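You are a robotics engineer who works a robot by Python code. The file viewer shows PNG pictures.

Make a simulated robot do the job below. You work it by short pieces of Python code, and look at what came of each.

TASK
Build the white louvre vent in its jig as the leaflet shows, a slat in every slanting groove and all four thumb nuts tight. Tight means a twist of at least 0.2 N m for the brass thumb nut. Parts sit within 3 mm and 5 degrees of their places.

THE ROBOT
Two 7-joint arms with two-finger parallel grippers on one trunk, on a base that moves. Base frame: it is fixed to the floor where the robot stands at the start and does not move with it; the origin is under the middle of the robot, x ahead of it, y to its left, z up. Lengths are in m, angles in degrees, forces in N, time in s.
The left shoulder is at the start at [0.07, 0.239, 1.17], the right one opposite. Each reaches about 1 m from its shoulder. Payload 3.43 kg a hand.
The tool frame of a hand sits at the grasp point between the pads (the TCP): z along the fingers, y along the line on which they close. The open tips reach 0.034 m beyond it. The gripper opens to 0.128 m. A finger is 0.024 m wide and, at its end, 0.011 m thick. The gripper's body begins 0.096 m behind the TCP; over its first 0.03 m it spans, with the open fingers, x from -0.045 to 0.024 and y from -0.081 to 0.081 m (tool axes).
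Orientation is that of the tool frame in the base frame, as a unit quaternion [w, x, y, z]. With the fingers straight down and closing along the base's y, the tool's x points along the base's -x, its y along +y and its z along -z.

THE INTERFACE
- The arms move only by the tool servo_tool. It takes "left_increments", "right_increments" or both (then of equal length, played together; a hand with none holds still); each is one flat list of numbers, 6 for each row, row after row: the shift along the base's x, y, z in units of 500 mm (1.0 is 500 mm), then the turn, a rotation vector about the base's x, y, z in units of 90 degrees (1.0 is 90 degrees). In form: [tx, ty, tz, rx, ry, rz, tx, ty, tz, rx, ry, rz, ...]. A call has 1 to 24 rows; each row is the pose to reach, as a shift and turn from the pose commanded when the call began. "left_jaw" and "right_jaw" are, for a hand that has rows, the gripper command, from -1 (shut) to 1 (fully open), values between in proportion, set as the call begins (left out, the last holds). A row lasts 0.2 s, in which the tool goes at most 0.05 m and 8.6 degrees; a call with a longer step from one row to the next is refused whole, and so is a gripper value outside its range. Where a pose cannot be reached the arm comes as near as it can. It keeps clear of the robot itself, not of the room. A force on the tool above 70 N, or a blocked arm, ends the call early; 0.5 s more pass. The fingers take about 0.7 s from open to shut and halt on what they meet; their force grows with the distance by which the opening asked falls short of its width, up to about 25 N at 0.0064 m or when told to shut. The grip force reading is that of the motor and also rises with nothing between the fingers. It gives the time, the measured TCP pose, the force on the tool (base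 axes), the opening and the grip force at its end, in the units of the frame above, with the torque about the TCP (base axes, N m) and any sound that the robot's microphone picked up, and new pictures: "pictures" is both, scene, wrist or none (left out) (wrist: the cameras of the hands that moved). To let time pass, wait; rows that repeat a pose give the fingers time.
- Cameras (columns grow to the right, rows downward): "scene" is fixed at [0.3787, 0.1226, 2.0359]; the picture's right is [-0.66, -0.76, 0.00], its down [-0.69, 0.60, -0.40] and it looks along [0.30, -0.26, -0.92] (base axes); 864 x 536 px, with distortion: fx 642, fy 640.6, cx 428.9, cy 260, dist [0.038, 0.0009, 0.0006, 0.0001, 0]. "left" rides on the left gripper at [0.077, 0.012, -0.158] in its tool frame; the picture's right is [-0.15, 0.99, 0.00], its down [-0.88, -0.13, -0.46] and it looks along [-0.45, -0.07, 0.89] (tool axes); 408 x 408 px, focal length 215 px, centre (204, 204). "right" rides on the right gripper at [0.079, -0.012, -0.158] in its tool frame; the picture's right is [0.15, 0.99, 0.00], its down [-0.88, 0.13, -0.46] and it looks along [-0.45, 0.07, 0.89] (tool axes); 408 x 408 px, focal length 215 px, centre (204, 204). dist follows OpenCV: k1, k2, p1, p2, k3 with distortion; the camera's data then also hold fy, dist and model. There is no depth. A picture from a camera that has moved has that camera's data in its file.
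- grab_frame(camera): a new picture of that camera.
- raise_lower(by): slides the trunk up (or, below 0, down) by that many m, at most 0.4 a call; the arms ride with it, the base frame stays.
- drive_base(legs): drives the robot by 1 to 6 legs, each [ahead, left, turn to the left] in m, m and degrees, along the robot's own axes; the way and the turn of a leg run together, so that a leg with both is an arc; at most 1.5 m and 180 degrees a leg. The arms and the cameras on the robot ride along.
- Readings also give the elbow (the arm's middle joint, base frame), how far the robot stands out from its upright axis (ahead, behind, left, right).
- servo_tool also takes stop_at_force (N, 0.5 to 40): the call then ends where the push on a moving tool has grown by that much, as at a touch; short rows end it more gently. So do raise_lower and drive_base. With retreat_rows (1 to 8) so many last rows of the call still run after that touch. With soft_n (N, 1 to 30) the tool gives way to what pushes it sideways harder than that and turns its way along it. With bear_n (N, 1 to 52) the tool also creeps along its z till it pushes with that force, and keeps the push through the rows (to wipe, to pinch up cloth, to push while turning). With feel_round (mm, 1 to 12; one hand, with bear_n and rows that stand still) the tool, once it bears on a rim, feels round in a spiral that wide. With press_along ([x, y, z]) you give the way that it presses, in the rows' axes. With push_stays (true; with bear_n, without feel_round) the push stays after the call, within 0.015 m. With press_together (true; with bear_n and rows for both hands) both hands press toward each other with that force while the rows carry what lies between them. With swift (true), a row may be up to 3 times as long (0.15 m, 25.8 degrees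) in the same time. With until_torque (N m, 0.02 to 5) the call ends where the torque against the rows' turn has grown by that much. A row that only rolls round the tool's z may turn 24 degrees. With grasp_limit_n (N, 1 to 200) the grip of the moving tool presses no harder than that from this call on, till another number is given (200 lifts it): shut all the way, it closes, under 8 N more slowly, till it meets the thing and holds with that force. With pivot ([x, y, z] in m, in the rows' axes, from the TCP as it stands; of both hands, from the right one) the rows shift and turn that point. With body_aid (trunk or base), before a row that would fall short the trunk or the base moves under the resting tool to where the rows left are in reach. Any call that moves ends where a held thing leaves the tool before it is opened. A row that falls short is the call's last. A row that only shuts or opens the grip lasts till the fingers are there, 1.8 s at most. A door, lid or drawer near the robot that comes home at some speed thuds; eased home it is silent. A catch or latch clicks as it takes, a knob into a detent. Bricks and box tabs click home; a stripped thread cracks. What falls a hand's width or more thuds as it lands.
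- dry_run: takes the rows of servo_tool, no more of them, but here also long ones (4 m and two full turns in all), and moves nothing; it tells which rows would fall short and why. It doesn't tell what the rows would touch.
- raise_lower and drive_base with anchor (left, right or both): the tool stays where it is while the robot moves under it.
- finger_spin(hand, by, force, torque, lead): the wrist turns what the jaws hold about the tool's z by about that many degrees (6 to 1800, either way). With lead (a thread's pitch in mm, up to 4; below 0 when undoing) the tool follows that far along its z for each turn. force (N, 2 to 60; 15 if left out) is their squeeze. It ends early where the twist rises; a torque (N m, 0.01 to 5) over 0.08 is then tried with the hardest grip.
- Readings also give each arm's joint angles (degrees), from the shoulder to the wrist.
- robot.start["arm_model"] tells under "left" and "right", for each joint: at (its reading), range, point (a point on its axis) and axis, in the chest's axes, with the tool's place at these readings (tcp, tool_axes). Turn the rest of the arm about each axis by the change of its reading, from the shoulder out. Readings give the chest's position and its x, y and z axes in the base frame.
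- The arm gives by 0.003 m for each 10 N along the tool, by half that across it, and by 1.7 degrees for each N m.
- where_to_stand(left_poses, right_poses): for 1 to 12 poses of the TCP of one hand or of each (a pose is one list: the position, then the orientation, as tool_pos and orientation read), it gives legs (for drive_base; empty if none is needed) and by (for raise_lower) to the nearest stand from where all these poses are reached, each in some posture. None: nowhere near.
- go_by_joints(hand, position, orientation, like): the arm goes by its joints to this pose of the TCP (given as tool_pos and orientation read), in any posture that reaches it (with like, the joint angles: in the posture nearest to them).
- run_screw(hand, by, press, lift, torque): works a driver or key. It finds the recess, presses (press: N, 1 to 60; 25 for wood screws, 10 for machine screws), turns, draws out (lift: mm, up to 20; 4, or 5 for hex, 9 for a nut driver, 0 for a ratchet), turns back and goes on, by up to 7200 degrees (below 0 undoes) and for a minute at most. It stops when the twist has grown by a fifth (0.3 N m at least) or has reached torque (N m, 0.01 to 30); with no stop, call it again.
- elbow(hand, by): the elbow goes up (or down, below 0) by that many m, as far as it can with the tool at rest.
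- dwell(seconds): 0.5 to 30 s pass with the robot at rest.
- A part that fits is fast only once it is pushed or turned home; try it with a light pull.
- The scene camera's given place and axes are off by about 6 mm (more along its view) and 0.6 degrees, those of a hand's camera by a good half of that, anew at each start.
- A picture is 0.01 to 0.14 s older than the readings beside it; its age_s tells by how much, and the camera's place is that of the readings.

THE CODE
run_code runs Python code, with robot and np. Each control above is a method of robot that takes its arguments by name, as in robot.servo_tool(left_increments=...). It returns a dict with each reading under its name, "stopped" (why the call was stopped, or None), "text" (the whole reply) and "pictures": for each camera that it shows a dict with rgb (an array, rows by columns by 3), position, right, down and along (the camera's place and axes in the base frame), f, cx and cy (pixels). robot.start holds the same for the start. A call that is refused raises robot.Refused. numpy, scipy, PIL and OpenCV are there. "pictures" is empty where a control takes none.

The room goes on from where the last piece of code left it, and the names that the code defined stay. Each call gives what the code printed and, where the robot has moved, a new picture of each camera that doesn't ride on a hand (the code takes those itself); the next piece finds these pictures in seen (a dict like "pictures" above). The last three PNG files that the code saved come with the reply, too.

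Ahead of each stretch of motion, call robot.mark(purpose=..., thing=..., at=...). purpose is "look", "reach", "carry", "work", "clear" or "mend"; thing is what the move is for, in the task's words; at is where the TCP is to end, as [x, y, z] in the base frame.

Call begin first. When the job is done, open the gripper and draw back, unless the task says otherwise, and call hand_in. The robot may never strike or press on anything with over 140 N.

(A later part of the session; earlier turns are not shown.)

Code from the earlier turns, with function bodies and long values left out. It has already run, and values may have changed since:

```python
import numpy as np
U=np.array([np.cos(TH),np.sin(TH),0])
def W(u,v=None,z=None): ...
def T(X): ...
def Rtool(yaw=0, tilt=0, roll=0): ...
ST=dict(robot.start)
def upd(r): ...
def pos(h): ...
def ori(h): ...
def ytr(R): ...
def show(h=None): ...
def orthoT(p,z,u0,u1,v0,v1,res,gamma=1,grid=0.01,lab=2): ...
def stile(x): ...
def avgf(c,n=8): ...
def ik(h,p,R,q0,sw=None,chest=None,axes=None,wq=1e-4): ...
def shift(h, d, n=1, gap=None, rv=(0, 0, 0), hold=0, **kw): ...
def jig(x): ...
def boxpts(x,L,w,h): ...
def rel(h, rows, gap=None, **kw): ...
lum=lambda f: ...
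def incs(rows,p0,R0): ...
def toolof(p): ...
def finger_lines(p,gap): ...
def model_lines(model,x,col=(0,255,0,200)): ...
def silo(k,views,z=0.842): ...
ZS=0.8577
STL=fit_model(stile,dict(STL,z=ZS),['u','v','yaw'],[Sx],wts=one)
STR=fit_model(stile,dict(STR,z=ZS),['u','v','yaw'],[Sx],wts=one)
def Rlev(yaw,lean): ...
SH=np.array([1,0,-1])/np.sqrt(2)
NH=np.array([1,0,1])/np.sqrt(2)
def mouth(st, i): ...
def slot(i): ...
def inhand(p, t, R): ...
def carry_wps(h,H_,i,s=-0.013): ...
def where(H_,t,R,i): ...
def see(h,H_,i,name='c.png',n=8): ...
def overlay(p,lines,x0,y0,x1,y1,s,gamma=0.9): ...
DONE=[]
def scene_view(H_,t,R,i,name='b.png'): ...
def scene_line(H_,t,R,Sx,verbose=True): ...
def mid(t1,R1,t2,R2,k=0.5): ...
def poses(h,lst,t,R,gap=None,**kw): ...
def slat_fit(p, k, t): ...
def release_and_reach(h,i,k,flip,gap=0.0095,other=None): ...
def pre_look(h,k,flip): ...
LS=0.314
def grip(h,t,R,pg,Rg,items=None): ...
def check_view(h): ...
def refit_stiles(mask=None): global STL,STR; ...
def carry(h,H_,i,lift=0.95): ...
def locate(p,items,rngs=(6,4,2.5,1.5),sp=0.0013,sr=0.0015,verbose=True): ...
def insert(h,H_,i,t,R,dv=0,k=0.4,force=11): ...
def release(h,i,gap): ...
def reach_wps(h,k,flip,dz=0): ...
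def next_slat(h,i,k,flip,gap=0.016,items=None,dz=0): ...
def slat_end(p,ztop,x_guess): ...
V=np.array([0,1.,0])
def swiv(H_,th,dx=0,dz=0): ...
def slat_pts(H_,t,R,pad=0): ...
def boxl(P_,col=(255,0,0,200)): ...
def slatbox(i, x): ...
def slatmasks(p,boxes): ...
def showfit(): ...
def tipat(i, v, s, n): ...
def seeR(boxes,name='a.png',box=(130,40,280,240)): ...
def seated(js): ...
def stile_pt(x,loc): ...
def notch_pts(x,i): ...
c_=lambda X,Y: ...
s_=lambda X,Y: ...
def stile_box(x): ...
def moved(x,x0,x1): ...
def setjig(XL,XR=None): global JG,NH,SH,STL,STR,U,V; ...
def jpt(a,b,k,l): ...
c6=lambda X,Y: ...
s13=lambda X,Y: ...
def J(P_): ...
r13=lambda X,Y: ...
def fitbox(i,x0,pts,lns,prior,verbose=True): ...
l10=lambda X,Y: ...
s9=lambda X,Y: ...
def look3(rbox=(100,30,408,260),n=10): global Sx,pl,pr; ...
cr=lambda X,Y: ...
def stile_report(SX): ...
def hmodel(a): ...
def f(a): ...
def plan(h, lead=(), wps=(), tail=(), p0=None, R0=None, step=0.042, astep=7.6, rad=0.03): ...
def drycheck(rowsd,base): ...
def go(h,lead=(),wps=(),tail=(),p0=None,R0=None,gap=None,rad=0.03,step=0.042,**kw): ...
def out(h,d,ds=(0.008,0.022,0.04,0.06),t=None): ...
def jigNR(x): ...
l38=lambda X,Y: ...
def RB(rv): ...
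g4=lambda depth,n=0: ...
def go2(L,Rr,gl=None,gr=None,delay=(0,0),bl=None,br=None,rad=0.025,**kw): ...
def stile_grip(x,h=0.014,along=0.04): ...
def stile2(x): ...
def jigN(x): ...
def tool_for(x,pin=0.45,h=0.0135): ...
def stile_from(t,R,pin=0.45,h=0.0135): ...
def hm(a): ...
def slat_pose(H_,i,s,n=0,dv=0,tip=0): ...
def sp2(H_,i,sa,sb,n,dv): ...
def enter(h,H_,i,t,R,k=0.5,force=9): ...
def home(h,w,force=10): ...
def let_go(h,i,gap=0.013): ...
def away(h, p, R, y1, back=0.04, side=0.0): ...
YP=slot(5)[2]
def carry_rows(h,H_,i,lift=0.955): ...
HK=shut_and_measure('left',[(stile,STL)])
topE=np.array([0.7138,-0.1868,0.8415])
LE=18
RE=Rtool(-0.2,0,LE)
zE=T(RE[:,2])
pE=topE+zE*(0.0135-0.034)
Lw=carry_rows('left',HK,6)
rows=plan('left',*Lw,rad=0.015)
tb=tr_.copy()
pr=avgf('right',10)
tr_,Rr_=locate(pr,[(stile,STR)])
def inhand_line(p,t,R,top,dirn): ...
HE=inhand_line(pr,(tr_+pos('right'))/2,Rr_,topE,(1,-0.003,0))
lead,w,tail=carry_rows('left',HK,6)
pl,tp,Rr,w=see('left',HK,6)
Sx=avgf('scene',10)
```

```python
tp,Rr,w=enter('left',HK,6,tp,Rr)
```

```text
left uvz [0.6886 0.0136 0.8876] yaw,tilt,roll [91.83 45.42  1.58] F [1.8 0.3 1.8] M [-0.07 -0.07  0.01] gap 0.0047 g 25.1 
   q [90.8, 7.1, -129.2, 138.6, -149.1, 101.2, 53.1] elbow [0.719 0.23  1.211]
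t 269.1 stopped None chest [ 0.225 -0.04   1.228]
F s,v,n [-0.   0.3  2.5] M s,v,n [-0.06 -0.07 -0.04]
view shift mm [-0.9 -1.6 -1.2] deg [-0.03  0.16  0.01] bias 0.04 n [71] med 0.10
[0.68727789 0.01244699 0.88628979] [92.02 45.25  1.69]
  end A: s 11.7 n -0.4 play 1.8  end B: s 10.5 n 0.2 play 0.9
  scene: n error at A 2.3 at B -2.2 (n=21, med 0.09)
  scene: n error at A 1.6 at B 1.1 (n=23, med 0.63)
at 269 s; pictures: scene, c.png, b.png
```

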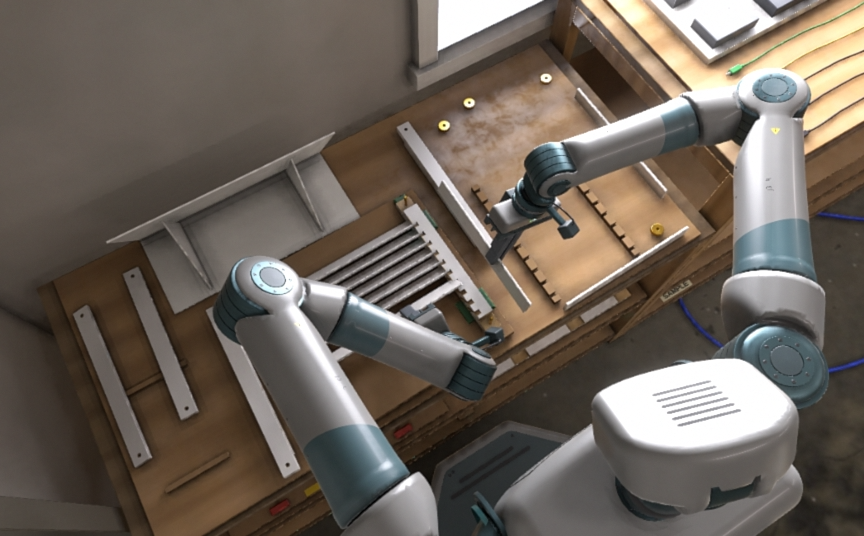

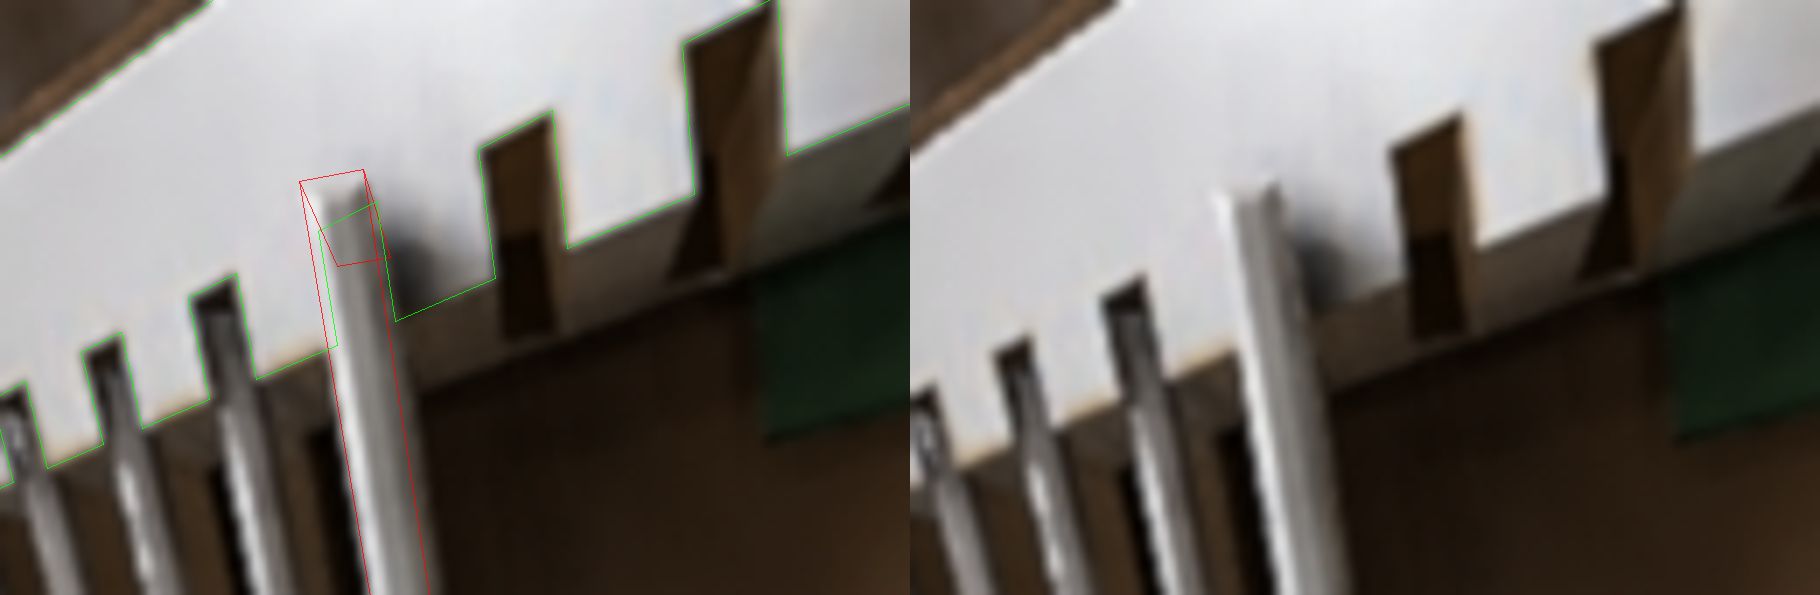

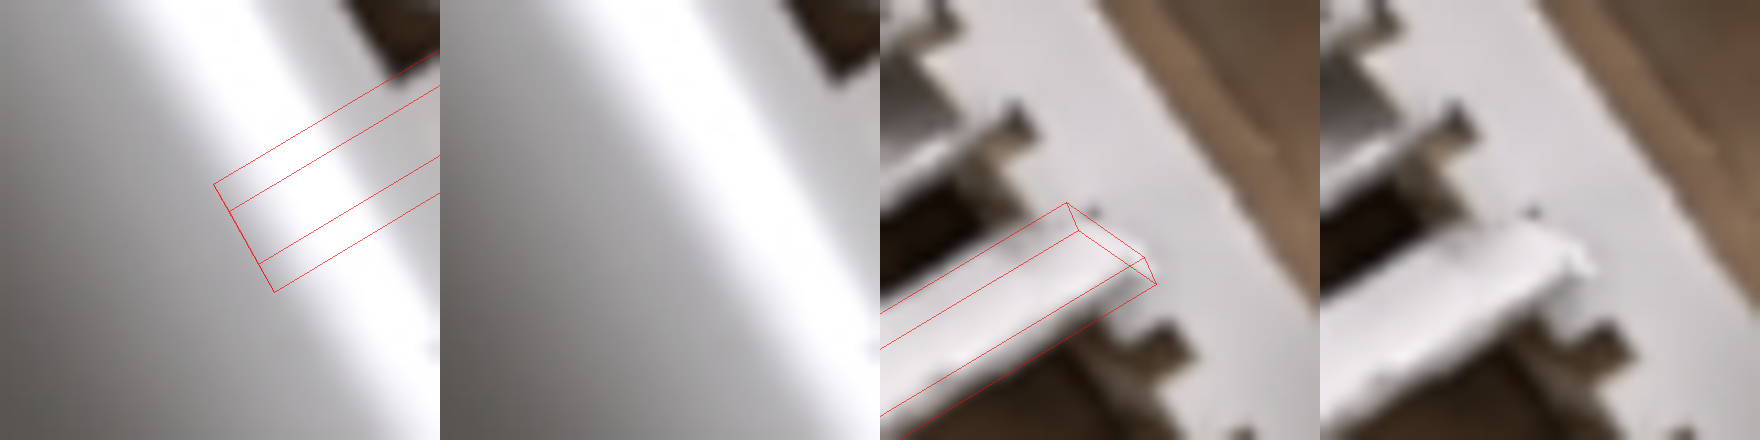

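```python
s=home('left',w)
```

```text
>> ["stopped in row 8 (left hand): the force on the tool changed by as much as was asked; the commanded pose now lies on the row's line, as far along as the tool got"]
left uvz [0.7064 0.0126 0.8695] yaw,tilt,roll [91.48 45.36  1.16] F [-0.3 -0.1  4.3] M [-0.01 -0.02  0.11] gap 0.0047 g 24.4 
   q [89.7, 8.1, -131.4, 134.4, -152.2, 96.9, 51.5] elbow [0.717 0.238 1.208]
t 271.5 stopped stopped in row 8 (left hand): the force on the tool changed by as much as was asked; the commanded pose now lies on the row's line, as far along as the tool got chest [ 0.226 -0.039  1.233]
depth mm 36.4 F s,v,n [-3.2 -0.1  2.8] M s,v,n [-0.08 -0.02  0.07]
at 272 s; pictures: scene, c.png
```

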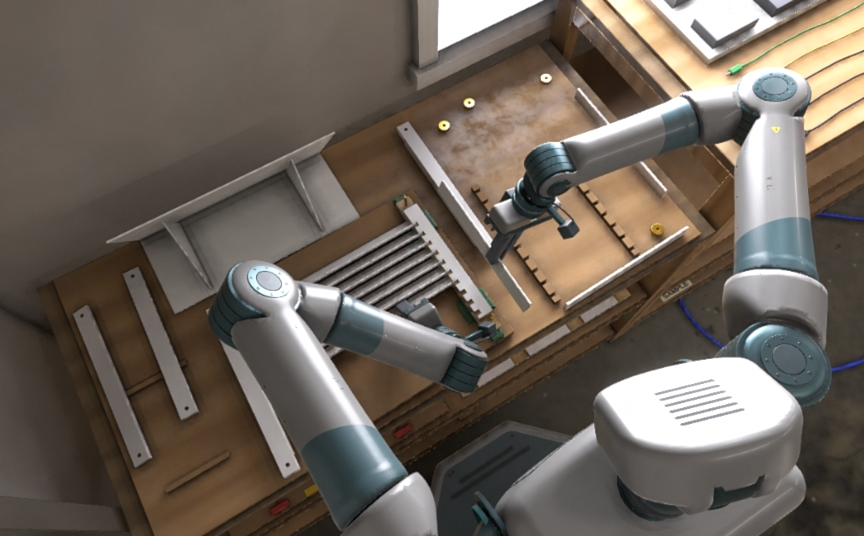

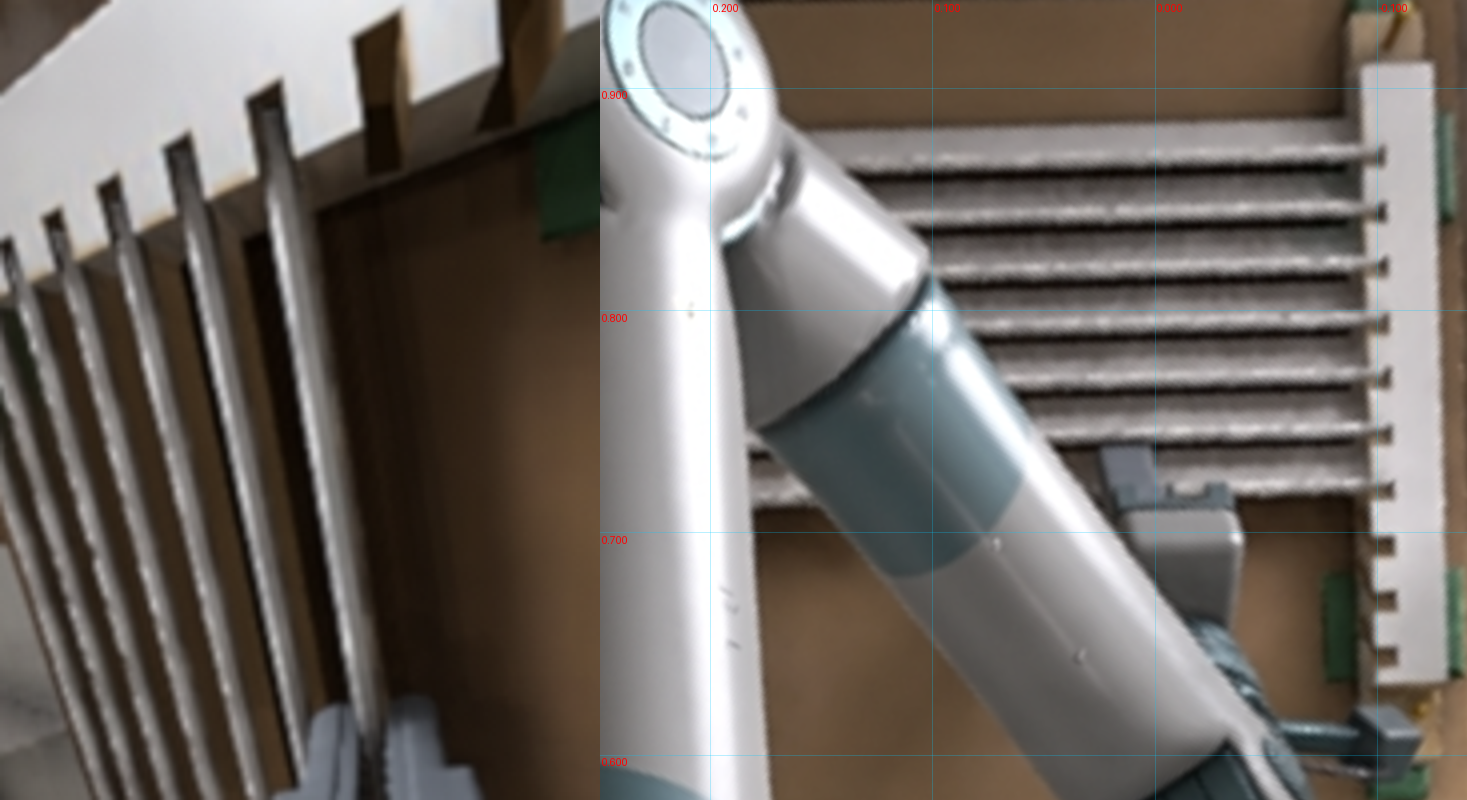

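```python
import inspect, types
names=[k for k,v in globals().items() if isinstance(v,types.FunctionType)]
print(names)
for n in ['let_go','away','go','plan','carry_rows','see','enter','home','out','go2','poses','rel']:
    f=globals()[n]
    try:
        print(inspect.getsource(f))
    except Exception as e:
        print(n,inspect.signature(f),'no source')
show('left');show('right')
```

```text
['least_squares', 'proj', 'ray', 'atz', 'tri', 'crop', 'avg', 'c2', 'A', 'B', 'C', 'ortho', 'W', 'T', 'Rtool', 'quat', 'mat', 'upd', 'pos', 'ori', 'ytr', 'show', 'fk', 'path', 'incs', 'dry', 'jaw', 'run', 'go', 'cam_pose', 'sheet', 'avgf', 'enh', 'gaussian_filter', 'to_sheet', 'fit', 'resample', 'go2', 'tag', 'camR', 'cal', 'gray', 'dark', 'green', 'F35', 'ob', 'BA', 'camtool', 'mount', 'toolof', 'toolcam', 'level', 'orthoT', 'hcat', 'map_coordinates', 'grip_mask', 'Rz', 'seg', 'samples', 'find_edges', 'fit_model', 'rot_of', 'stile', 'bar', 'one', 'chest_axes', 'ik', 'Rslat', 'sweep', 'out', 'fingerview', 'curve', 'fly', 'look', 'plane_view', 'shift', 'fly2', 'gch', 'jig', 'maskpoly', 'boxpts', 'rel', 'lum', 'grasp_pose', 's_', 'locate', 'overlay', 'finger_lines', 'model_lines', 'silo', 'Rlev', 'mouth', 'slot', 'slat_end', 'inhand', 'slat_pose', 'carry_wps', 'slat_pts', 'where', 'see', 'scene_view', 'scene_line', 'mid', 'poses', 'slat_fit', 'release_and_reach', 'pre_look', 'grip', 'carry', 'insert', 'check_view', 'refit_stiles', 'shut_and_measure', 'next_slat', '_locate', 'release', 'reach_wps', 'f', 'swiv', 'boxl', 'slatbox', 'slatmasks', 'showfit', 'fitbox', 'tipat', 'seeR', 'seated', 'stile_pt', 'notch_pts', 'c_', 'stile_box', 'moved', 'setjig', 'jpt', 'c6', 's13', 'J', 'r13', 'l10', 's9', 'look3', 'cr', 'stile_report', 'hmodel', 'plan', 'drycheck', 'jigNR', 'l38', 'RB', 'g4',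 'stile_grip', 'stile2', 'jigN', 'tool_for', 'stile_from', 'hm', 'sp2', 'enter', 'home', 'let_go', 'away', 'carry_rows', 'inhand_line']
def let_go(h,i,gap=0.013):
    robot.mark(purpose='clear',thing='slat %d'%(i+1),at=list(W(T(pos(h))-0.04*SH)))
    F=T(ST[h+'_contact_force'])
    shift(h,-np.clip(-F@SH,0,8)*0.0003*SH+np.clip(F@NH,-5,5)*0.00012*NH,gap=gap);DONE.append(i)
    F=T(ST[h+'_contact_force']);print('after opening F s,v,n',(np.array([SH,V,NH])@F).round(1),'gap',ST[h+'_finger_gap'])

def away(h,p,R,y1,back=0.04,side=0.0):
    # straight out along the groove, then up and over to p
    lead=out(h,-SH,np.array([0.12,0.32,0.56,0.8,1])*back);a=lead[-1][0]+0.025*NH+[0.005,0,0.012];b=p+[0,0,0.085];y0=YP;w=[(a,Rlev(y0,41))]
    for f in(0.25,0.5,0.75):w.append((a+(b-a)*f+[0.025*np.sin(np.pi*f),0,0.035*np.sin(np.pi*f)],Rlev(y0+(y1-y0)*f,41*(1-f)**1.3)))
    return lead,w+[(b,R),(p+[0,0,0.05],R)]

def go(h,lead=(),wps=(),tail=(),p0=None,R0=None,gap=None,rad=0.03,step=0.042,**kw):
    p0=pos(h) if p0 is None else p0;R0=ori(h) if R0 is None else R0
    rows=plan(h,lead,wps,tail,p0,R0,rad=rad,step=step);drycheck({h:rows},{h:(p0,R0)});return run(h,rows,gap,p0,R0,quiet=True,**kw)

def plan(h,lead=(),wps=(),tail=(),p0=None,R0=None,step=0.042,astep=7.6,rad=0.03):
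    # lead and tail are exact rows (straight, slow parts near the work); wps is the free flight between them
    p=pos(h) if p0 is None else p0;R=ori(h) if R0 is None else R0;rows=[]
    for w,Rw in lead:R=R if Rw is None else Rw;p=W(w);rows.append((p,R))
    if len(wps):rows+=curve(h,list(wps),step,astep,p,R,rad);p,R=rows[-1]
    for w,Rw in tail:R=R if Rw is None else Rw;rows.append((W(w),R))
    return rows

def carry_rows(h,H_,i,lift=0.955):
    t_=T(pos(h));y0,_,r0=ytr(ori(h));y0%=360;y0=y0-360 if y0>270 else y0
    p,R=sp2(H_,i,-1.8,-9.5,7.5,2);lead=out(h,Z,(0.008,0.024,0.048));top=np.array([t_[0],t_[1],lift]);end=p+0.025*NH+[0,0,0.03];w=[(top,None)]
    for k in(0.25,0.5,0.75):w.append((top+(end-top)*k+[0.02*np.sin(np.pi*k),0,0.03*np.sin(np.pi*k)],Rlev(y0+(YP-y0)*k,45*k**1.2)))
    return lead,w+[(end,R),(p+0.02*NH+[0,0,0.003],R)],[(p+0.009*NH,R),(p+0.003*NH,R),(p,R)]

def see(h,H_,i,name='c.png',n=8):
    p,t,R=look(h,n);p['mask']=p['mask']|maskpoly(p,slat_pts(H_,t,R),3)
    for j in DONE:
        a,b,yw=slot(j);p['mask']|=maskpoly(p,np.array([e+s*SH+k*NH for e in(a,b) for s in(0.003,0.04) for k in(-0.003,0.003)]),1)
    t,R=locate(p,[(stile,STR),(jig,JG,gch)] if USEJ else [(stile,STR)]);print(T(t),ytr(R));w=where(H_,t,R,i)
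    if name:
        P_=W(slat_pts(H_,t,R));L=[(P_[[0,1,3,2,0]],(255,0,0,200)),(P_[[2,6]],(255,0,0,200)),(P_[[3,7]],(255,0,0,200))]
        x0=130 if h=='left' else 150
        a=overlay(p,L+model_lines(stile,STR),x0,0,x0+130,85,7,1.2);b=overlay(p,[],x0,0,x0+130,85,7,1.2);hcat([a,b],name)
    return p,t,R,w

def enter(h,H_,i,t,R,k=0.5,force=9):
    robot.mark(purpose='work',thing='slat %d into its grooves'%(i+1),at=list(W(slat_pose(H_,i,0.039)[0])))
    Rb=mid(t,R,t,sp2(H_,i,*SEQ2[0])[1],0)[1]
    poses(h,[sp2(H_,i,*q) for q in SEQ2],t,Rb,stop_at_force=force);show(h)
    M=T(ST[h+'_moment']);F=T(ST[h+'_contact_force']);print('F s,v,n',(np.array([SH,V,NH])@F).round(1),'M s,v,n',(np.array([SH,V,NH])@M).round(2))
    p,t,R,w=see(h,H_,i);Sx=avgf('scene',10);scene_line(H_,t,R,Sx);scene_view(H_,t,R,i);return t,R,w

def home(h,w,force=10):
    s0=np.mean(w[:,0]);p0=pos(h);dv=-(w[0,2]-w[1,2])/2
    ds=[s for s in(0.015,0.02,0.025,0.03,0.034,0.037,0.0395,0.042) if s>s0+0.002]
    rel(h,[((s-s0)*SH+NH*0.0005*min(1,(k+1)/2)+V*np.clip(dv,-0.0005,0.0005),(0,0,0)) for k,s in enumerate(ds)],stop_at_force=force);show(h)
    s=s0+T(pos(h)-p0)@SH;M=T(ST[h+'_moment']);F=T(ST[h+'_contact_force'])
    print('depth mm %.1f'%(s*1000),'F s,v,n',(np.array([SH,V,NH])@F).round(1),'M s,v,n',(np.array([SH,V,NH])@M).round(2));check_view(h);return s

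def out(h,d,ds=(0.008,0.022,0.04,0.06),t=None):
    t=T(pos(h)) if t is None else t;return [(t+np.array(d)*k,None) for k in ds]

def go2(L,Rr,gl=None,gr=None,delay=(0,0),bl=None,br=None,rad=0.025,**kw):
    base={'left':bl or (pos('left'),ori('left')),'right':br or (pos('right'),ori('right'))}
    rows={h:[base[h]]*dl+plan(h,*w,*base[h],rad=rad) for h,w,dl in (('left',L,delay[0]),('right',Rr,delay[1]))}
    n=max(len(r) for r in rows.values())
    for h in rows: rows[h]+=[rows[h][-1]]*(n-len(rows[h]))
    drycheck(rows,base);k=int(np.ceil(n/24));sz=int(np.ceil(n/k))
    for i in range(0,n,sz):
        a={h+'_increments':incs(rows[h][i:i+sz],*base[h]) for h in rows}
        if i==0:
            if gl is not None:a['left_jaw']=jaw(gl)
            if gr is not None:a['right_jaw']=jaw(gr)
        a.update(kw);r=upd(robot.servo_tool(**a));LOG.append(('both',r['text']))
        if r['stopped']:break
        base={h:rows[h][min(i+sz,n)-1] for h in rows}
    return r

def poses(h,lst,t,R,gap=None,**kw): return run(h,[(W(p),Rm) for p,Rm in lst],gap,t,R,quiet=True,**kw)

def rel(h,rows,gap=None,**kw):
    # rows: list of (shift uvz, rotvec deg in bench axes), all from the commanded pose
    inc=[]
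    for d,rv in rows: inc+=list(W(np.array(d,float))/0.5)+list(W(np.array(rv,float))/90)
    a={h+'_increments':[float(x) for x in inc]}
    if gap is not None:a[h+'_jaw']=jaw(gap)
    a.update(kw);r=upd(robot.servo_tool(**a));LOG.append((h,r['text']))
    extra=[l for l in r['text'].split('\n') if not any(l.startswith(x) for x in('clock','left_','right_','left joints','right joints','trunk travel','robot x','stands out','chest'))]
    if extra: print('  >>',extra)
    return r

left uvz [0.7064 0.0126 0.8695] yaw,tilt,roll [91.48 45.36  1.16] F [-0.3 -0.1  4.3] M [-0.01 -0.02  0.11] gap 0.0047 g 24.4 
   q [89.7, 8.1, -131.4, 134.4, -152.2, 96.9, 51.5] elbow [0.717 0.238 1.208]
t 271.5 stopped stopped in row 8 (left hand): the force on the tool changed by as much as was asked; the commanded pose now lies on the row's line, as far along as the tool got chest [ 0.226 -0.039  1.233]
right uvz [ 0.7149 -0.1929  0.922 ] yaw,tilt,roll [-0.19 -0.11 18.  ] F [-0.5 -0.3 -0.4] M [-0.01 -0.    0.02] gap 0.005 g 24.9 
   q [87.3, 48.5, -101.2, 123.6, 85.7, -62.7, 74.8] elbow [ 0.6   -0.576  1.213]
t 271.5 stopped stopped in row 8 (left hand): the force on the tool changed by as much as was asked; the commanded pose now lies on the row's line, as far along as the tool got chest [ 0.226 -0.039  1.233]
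at 272 s; pictures: none, as the robot has not moved
```

```python
from PIL import Image
Sx=avgf('scene',8)
Image.fromarray(np.clip(Sx['rgb'],0,255).astype(np.uint8)).resize((1728,1072),Image.LANCZOS).save('s.png')
print(STL,STR,HE,DONE,YP,U,V,SH,NH)
```

```text
{'L': 0.278, 'w': 0.032, 'n0': np.float64(0.014558081896068208), 'pit': np.float64(0.025005776084216325), 'm': 0.0098, 'd': np.float64(0.009977985224062536), 'z': 0.8577, 'u': np.float64(0.7638896900189975), 'v': np.float64(0.21675965777900671), 'yaw': np.float64(1.3239814354914312), 'e': -1, 's': -1, 'pitch': 0} {'L': 0.278, 'w': 0.032, 'n0': np.float64(0.014691659509547794), 'pit': np.float64(0.024951845890448146), 'm': 0.0098, 'd': np.float64(0.010000251985491185), 'z': 0.8577, 'u': np.float64(0.7714034276303152), 'v': np.float64(-0.11185877664524127), 'yaw': np.float64(181.34653141862364), 'e': 1, 's': -1, 'pitch': 0} {'xa': np.float64(0.11774281387449032), 'ztop': np.float64(0.021419435072209926), 'A': array([0.11774281, 0.        , 0.05421944]), 'B': array([-0.19625719,  0.        ,  0.05458817]), 'pic': {'position': array([ 0.5827, -0.3546,  1.009 ]), 'right': array([0.0145, 0.9525, 0.3042]), 'down': array([ 0.8648, -0.1646,  0.4743]), 'along': array([ 0.5019,  0.2562, -0.8262]), 'f': 215.4, 'cx': 204.0, 'cy': 204.0, 'age_s': 0.083, 'rgb': array([[[236, 191, 147],
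        [238, 193, 148],
        [240, 196, 150],
        ...,
        [115, 109, 103],
        [115, 108, 103],
        [118, 111, 106]],

       [[242, 198, 153],
        [242, 198, 153],
        [242, 198, 152],
        ...,
        [113, 106, 101],
        [114, 107, 102],
        [119, 111, 107]],

       [[245, 201, 155],
        [244, 201, 154],
        [244, 201, 154],
        ...,
        [110, 103,  99],
        [112, 105, 100],
        [132, 125, 121]],

       ...,

       [[255, 255, 255],
        [255, 255, 255],
        [255, 255, 255],
        ...,
        [109, 105, 102],
        [109, 105, 103],
        [110, 105, 102]],

       [[255, 255, 255],
        [255, 254, 255],
        [254, 254, 254],
        ...,
        [110, 106, 104],
        [111, 107, 104],
        [110, 106, 104]],

       [[254, 255, 254],
        [254, 254, 254],
        [254, 254, 255],
        ...,
        [114, 110, 108],
        [114, 110, 108],
        [114, 111, 108]]], shape=(408, 408, 3), dtype=uint8), 'f32': array([[[235.9, 191. , 146.8],
        [237.6, 193.4, 148.5],
        [239.8, 196. , 150.4],
        ...,
        [114.7, 108.8, 103.1],
        [114.9, 108.2, 103. ],
        [117.8, 111.1, 105.6]],

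       [[242.4, 198.4, 152.6],
        [242.3, 198.3, 152.8],
        [242. , 198.4, 152.5],
        ...,
        [113.3, 106.4, 101.4],
        [114.3, 106.9, 102.4],
        [119.1, 111.3, 106.8]],

       [[244.7, 201.4, 154.6],
        [244.5, 200.8, 154.5],
        [243.9, 200.6, 154.5],
        ...,
        [109.9, 103.1,  98.6],
        [112. , 104.6, 100.5],
        [132.2, 124.7, 120.7]],

       ...,

       [[254.6, 254.9, 254.9],
        [254.6, 254.6, 254.8],
        [254.8, 254.8, 254.9],
        ...,
        [109. , 104.8, 102.5],
        [109.3, 105.3, 102.6],
        [109.5, 105.3, 102.5]],

       [[254.8, 254.7, 254.7],
        [254.7, 254.5, 254.6],
        [254.2, 254.4, 254.4],
        ...,
        [110.2, 106.1, 103.9],
        [110.8, 106.8, 104.5],
        [110.4, 106.2, 103.9]],

       [[254.4, 254.6, 254.5],
        [254.4, 254.2, 254.3],
        [254.4, 254.4, 254.6],
        ...,
        [114.5, 110.4, 108.4],
        [114.4, 110.4, 108.1],
        [114.4, 110.7, 107.9]]], shape=(408, 408, 3), dtype=float32), 'hand': 'right', 'mask': array([[False, False, False, ..., False, False, False],
       [False, False, False, ..., False, False, False],
       [False, False, False, ..., False, False, False],
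       ...,
       [ True,  True,  True, ...,  True,  True,  True],
       [ True,  True,  True, ...,  True,  True,  True],
       [ True,  True,  True, ...,  True,  True,  True]], shape=(408, 408)), 'dv': array([ 0.00038303, -0.0009604 , -0.00062603, -0.00057985,  0.00093772, -0.00057923])}} [0, 1, 2, 3, 4, 5] 91.28956850123116 [0.99972846 0.02330251 0.        ] [-0.02330251  0.99972846  0.        ] [ 0.70691477  0.01647736 -0.70710678] [0.70691477 0.01647736 0.70710678]
at 272 s; pictures: s.png
```

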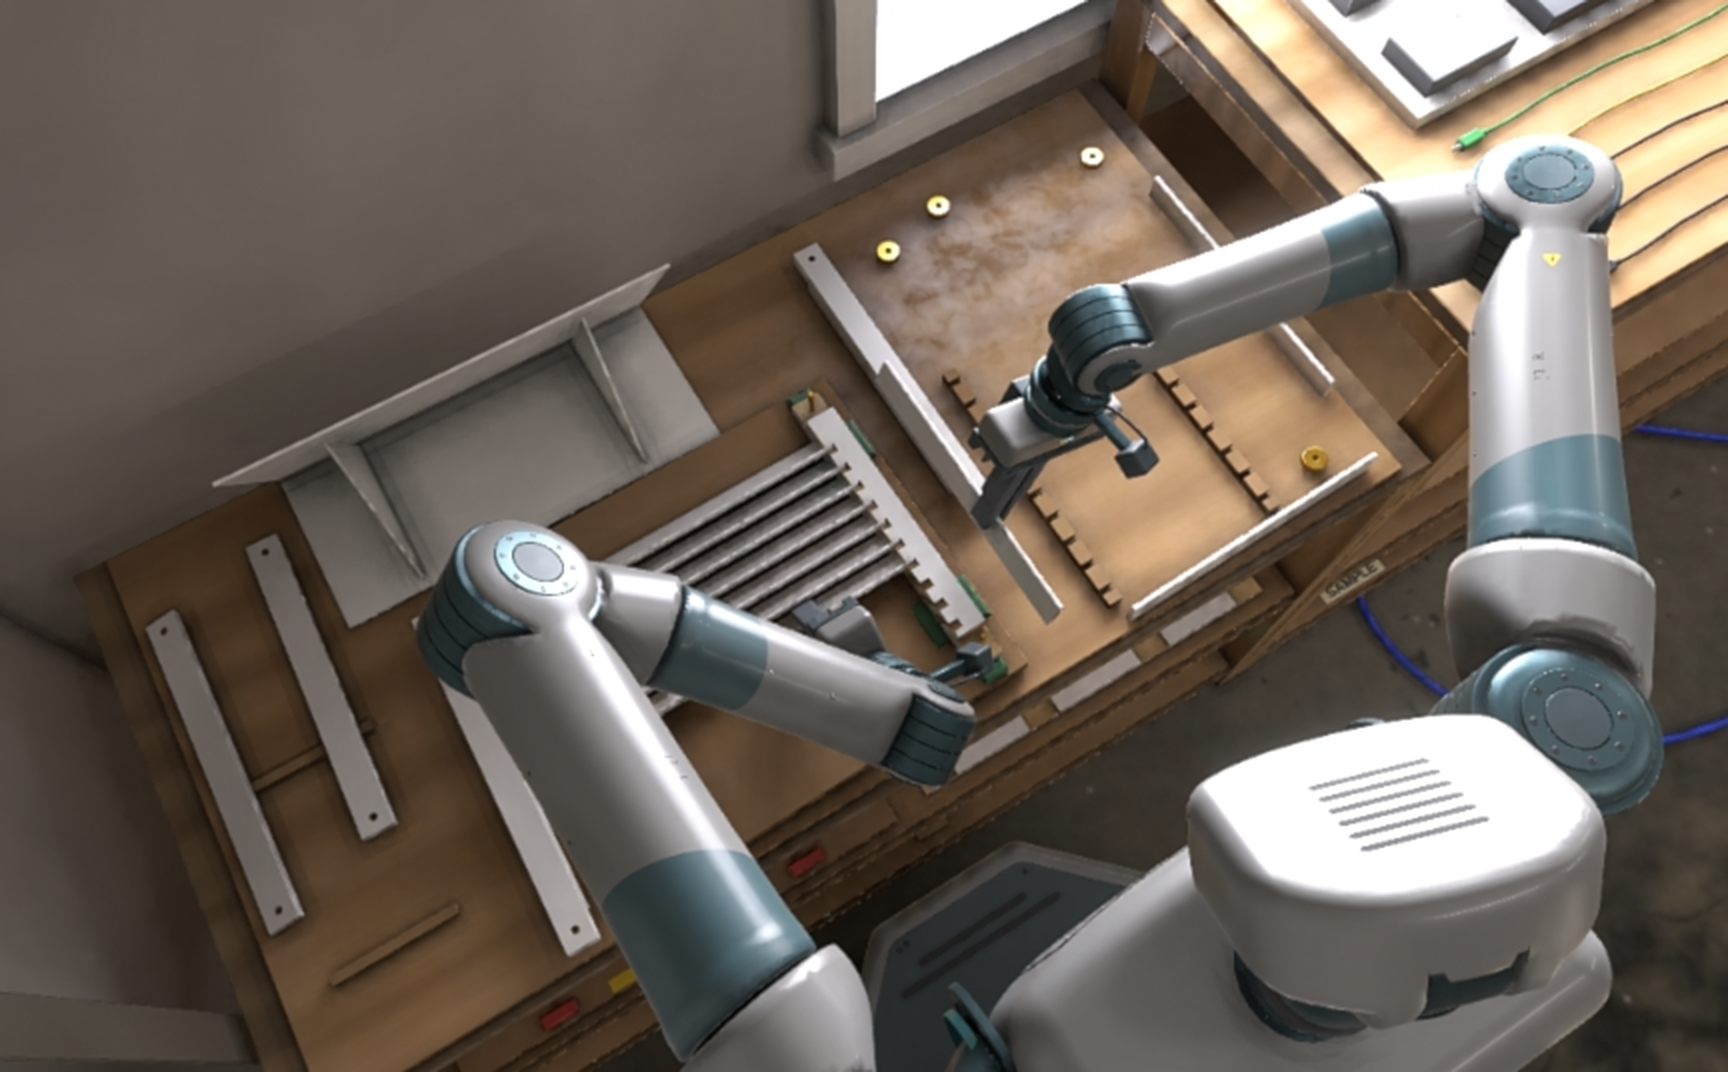

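```python
pL=np.array([0.797,0.332,0.885]);RL=Rtool(179)
lead,w=away('left',pL,RL,179)
rows=plan('left',lead,w,(),rad=0.03)
q=np.array(ST['left joints'])if 'left joints' in ST else None
print([k for k in ST.keys()])
for p_,R_ in rows[::2]: print(T(p_).round(3),np.round(ytr(R_),1))
drycheck({'left':rows},{'left':(pos('left'),ori('left'))})
```

```text
['stopped', 'text', 'clock', 'left_tool_pos', 'left_orientation', 'left_contact_force', 'left_moment', 'left_finger_gap', 'left_grasp_force', 'left_joint angles', 'left_elbow', 'right_tool_pos', 'right_orientation', 'right_contact_force', 'right_moment', 'right_finger_gap', 'right_grasp_force', 'right_joint angles', 'right_elbow', 'trunk travel left (down, up)', 'robot x, y, heading', 'stands out', 'chest position', 'chest axes', 'pictures', 'arm_model', "left joints allow a turn about the tool's z of", "right joints allow a turn about the tool's z of", 'left_mean force', 'right_mean force', 'stopped in row 8 (right hand)', 'stopped in row 12 (left hand)', 'stopped in row 6 (left hand)', 'stopped in row 8 (left hand)', 'stopped in row 11 (right hand)', 'stopped in row 6 (right hand)', 'stopped in row 5 (right hand)', 'stopped in row 7 (left hand)', 'stopped in row 9 (right hand)']
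[0.703 0.013 0.873] [91.5 45.4  1.2]
[0.691 0.012 0.885] [91.5 45.4  1.2]
[0.678 0.012 0.898] [91.5 45.4  1.2]
[0.715 0.039 0.939] [100.7  36.4   5.8]
[0.739 0.087 0.96 ] [114.6  27.   11.4]
[0.76  0.136 0.974] [127.3  18.1  12.6]
[0.777 0.185 0.984] [139.8  10.1  11.2]
[0.787 0.236 0.984] [152.9   4.3   7.7]
[0.793 0.288 0.978] [166.9   1.2   3.6]
[0.797 0.331 0.955] [178.8   0.    0. ]
at 272 s; pictures: scene
```

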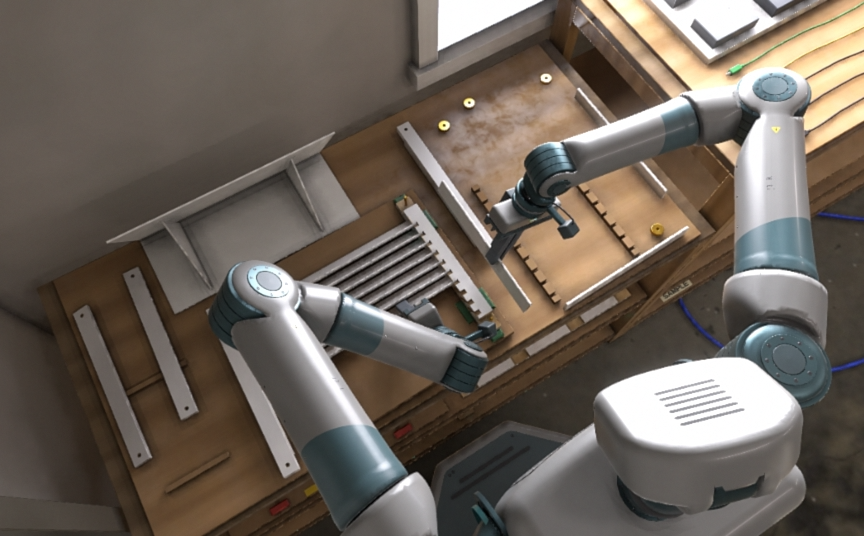

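```python
q=np.array(ST['left_joint angles'])
for p_,R_ in rows[3::2]+rows[-1:]:
    q,e,el=ik('left',p_,R_,q)
print(q,e,el)
assert el[1]<0.57
let_go('left',6)
lead,w=away('left',pL,RL,179)
go('left',lead,w);show('left')
Sx=avgf('scene',10)
orthoT(Sx,ZS,0.56,0.98,-0.16,0.27,0.0005,0.9,0.1,1).save('c.png')
```

```text
[  97.9   56.9 -111.2  104.3  -89.3   75.1   45.4] 0.0 [0.549 0.545 1.257]
after opening F s,v,n [0.1 0.6 0.9] gap 0.0132
left uvz [0.7971 0.3303 0.9352] yaw,tilt,roll [179.03  -0.23  -0.02] F [-0.4  0.4  0.5] M [ 0.   -0.01 -0.01] gap 0.0132 g 0.1 
   q [99.7, 56.9, -112.9, 104.8, -88.6, 74.5, 45.5] elbow [0.546 0.544 1.263]
t 278.4 stopped None chest [ 0.226 -0.039  1.232]
at 278 s; pictures: scene, c.png
```

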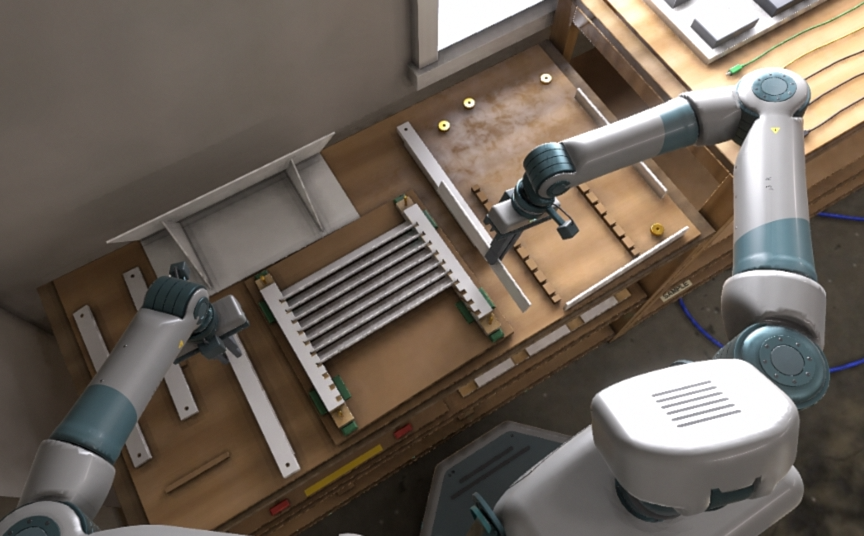

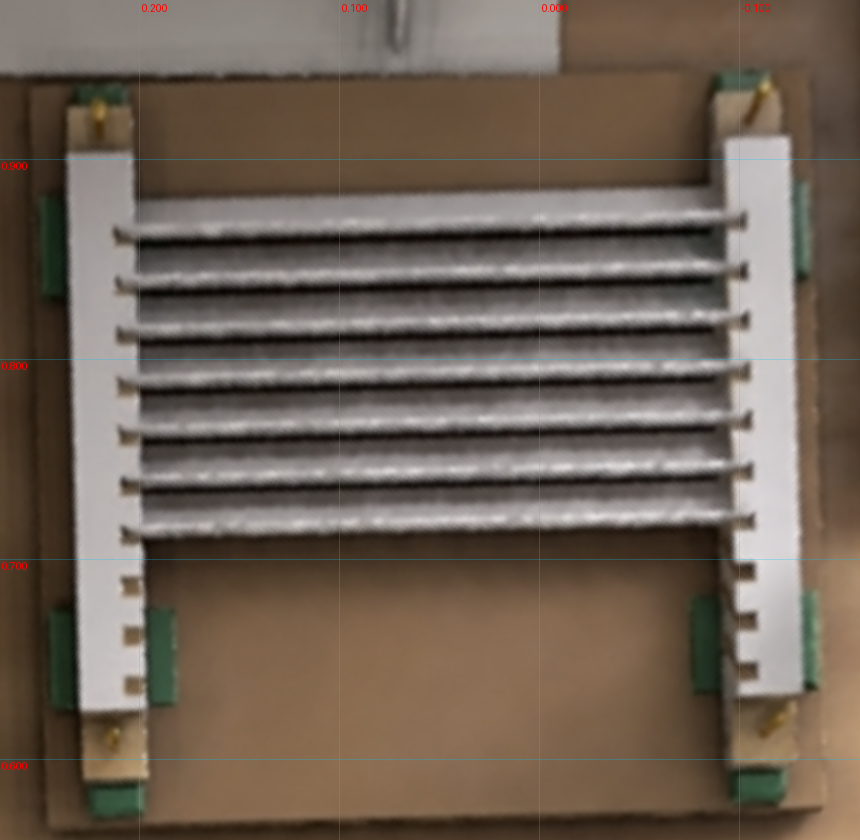

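```python
lead,w,tail=carry_rows('right',HE,7)
print([ (a.round(3)) for a,b in lead+w+tail])
robot.mark(purpose='carry',thing='slat 8',at=list(W(tail[-1][0])))
go('right',[],w,tail,rad=0.015);show('right')
pr,tp,Rr,w=see('right',HE,7);Sx=scene_view(HE,tp,Rr,7);scene_line(HE,tp,Rr,Sx)
```

```text
[array([ 0.714, -0.191,  0.93 ]), array([ 0.714, -0.191,  0.946]), array([ 0.714, -0.191,  0.97 ]), array([ 0.714, -0.191,  0.955]), array([ 0.717, -0.141,  0.976]), array([ 0.713, -0.09 ,  0.984]), array([ 0.697, -0.039,  0.974]), array([0.673, 0.012, 0.952]), array([0.669, 0.012, 0.922]), array([0.661, 0.011, 0.911]), array([0.657, 0.011, 0.907]), array([0.655, 0.011, 0.905])]
right uvz [0.6555 0.0111 0.9045] yaw,tilt,roll [93.69 44.73  3.5 ] F [-0.8  0.6 -0.8] M [-0.08  0.01 -0.02] gap 0.005 g 25.1 
   q [95.3, -10.0, -126.6, 132.7, 41.7, -97.8, 60.7] elbow [ 0.707 -0.176  1.254]
t 282.9 stopped None chest [ 0.226 -0.037  1.237]
view shift mm [-2.2  0.4  1.1] deg [-0.02  0.2  -0.13] bias -0.16 n [68] med 0.14
[0.65426758 0.01146875 0.90471585] [93.59 44.53  3.5 ]
  end A: s -2.1 n 7.0 play 3.9  end B: s -10.4 n 5.9 play -0.9
  scene: n error at A 1.4 at B 0.7 (n=42, med 0.14)
  scene: n error at A 3.9 at B 3.5 (n=34, med 0.32)
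at 283 s; pictures: scene, c.png, b.png
```

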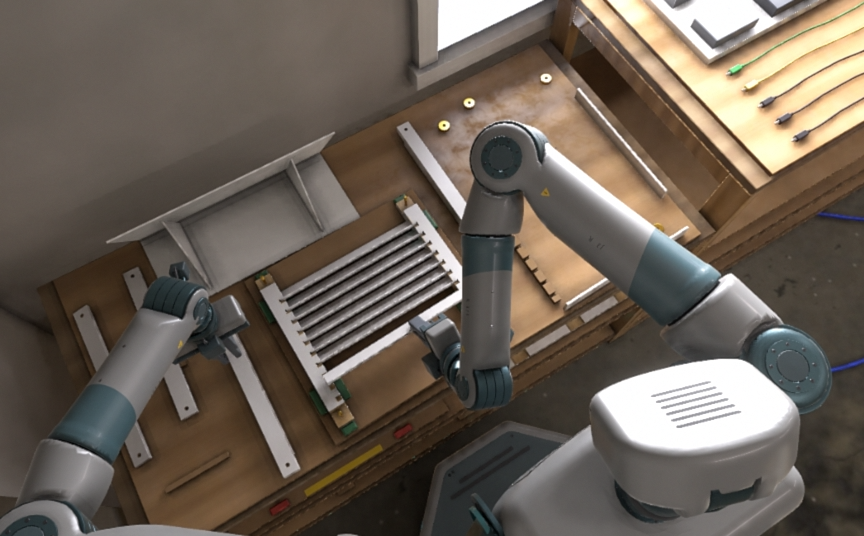

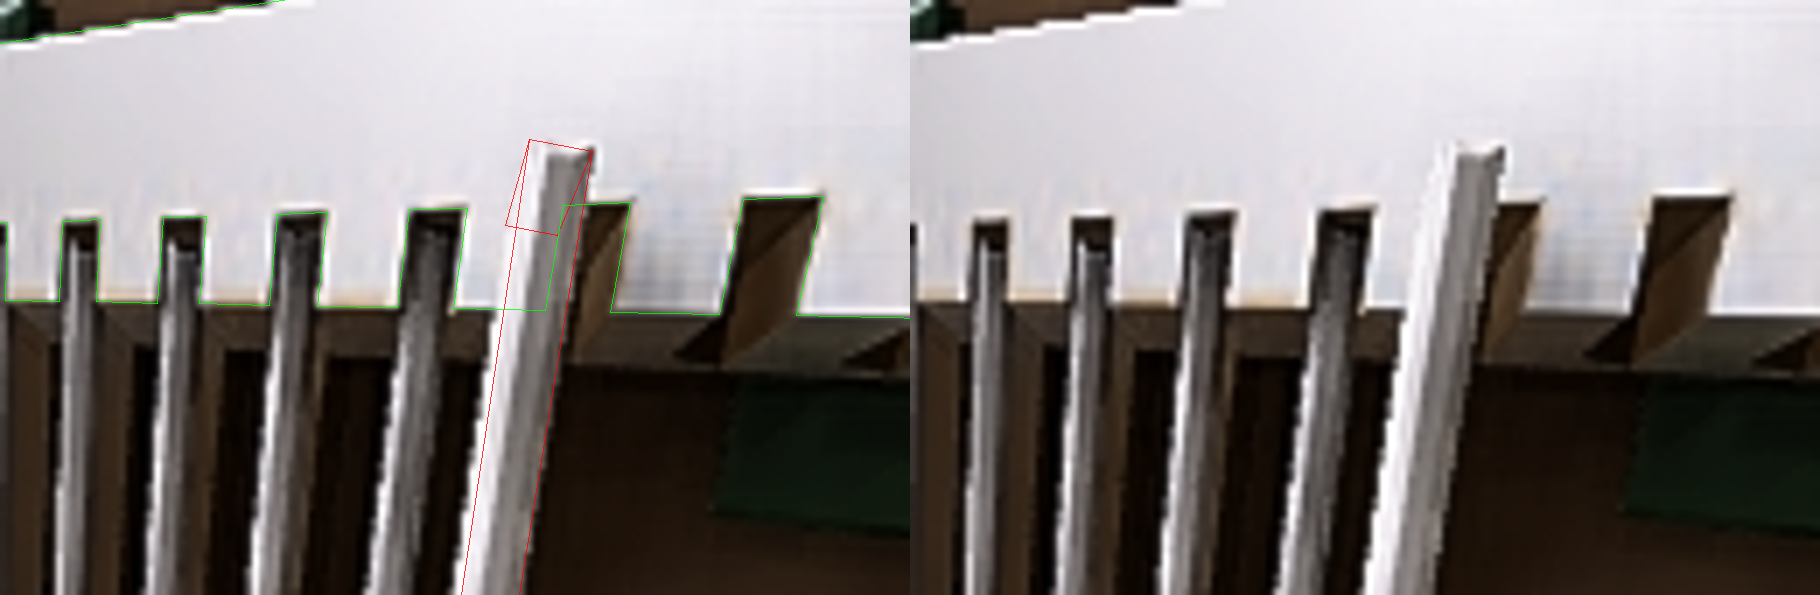

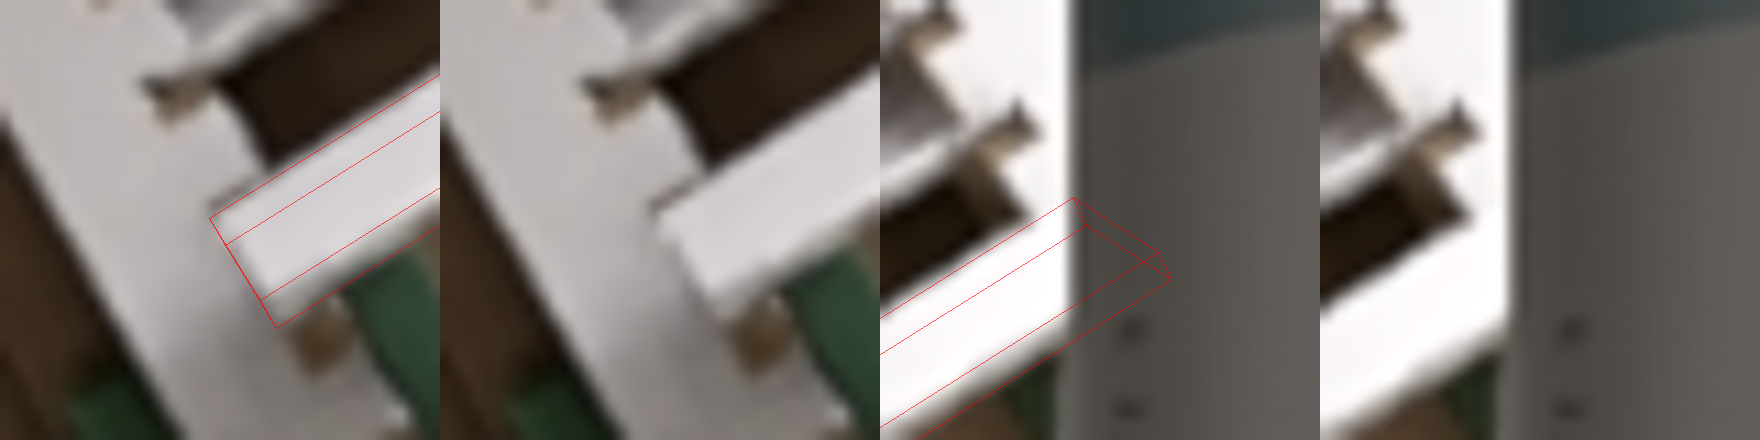

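```python
tp,Rr,w=enter('right',HE,7,tp,Rr)
```

```text
right uvz [0.6617 0.0107 0.8892] yaw,tilt,roll [92.31 45.37  2.3 ] F [-0.6  0.4  5.9] M [ 0.16 -0.12  0.35] gap 0.005 g 25.5 
   q [93.9, -10.6, -129.0, 130.5, 40.2, -97.4, 61.5] elbow [ 0.709 -0.172  1.244]
t 285.8 stopped None chest [ 0.225 -0.038  1.236]
F s,v,n [-4.6  0.4  3.8] M s,v,n [-0.13 -0.13  0.36]
view shift mm [-3.6 -0.6  0.2] deg [-0.    0.16 -0.05] bias -0.11 n [65] med 0.13
[0.66001001 0.00992796 0.88880742] [92.3  45.26  2.27]
  end A: s 11.3 n -0.5 play 1.4  end B: s 8.0 n 0.8 play 1.4
  scene: n error at A 6.1 at B -7.2 (n=26, med 0.11)
  scene: n error at A 6.1 at B -4.4 (n=30, med 0.47)
at 286 s; pictures: scene, c.png, b.png
```

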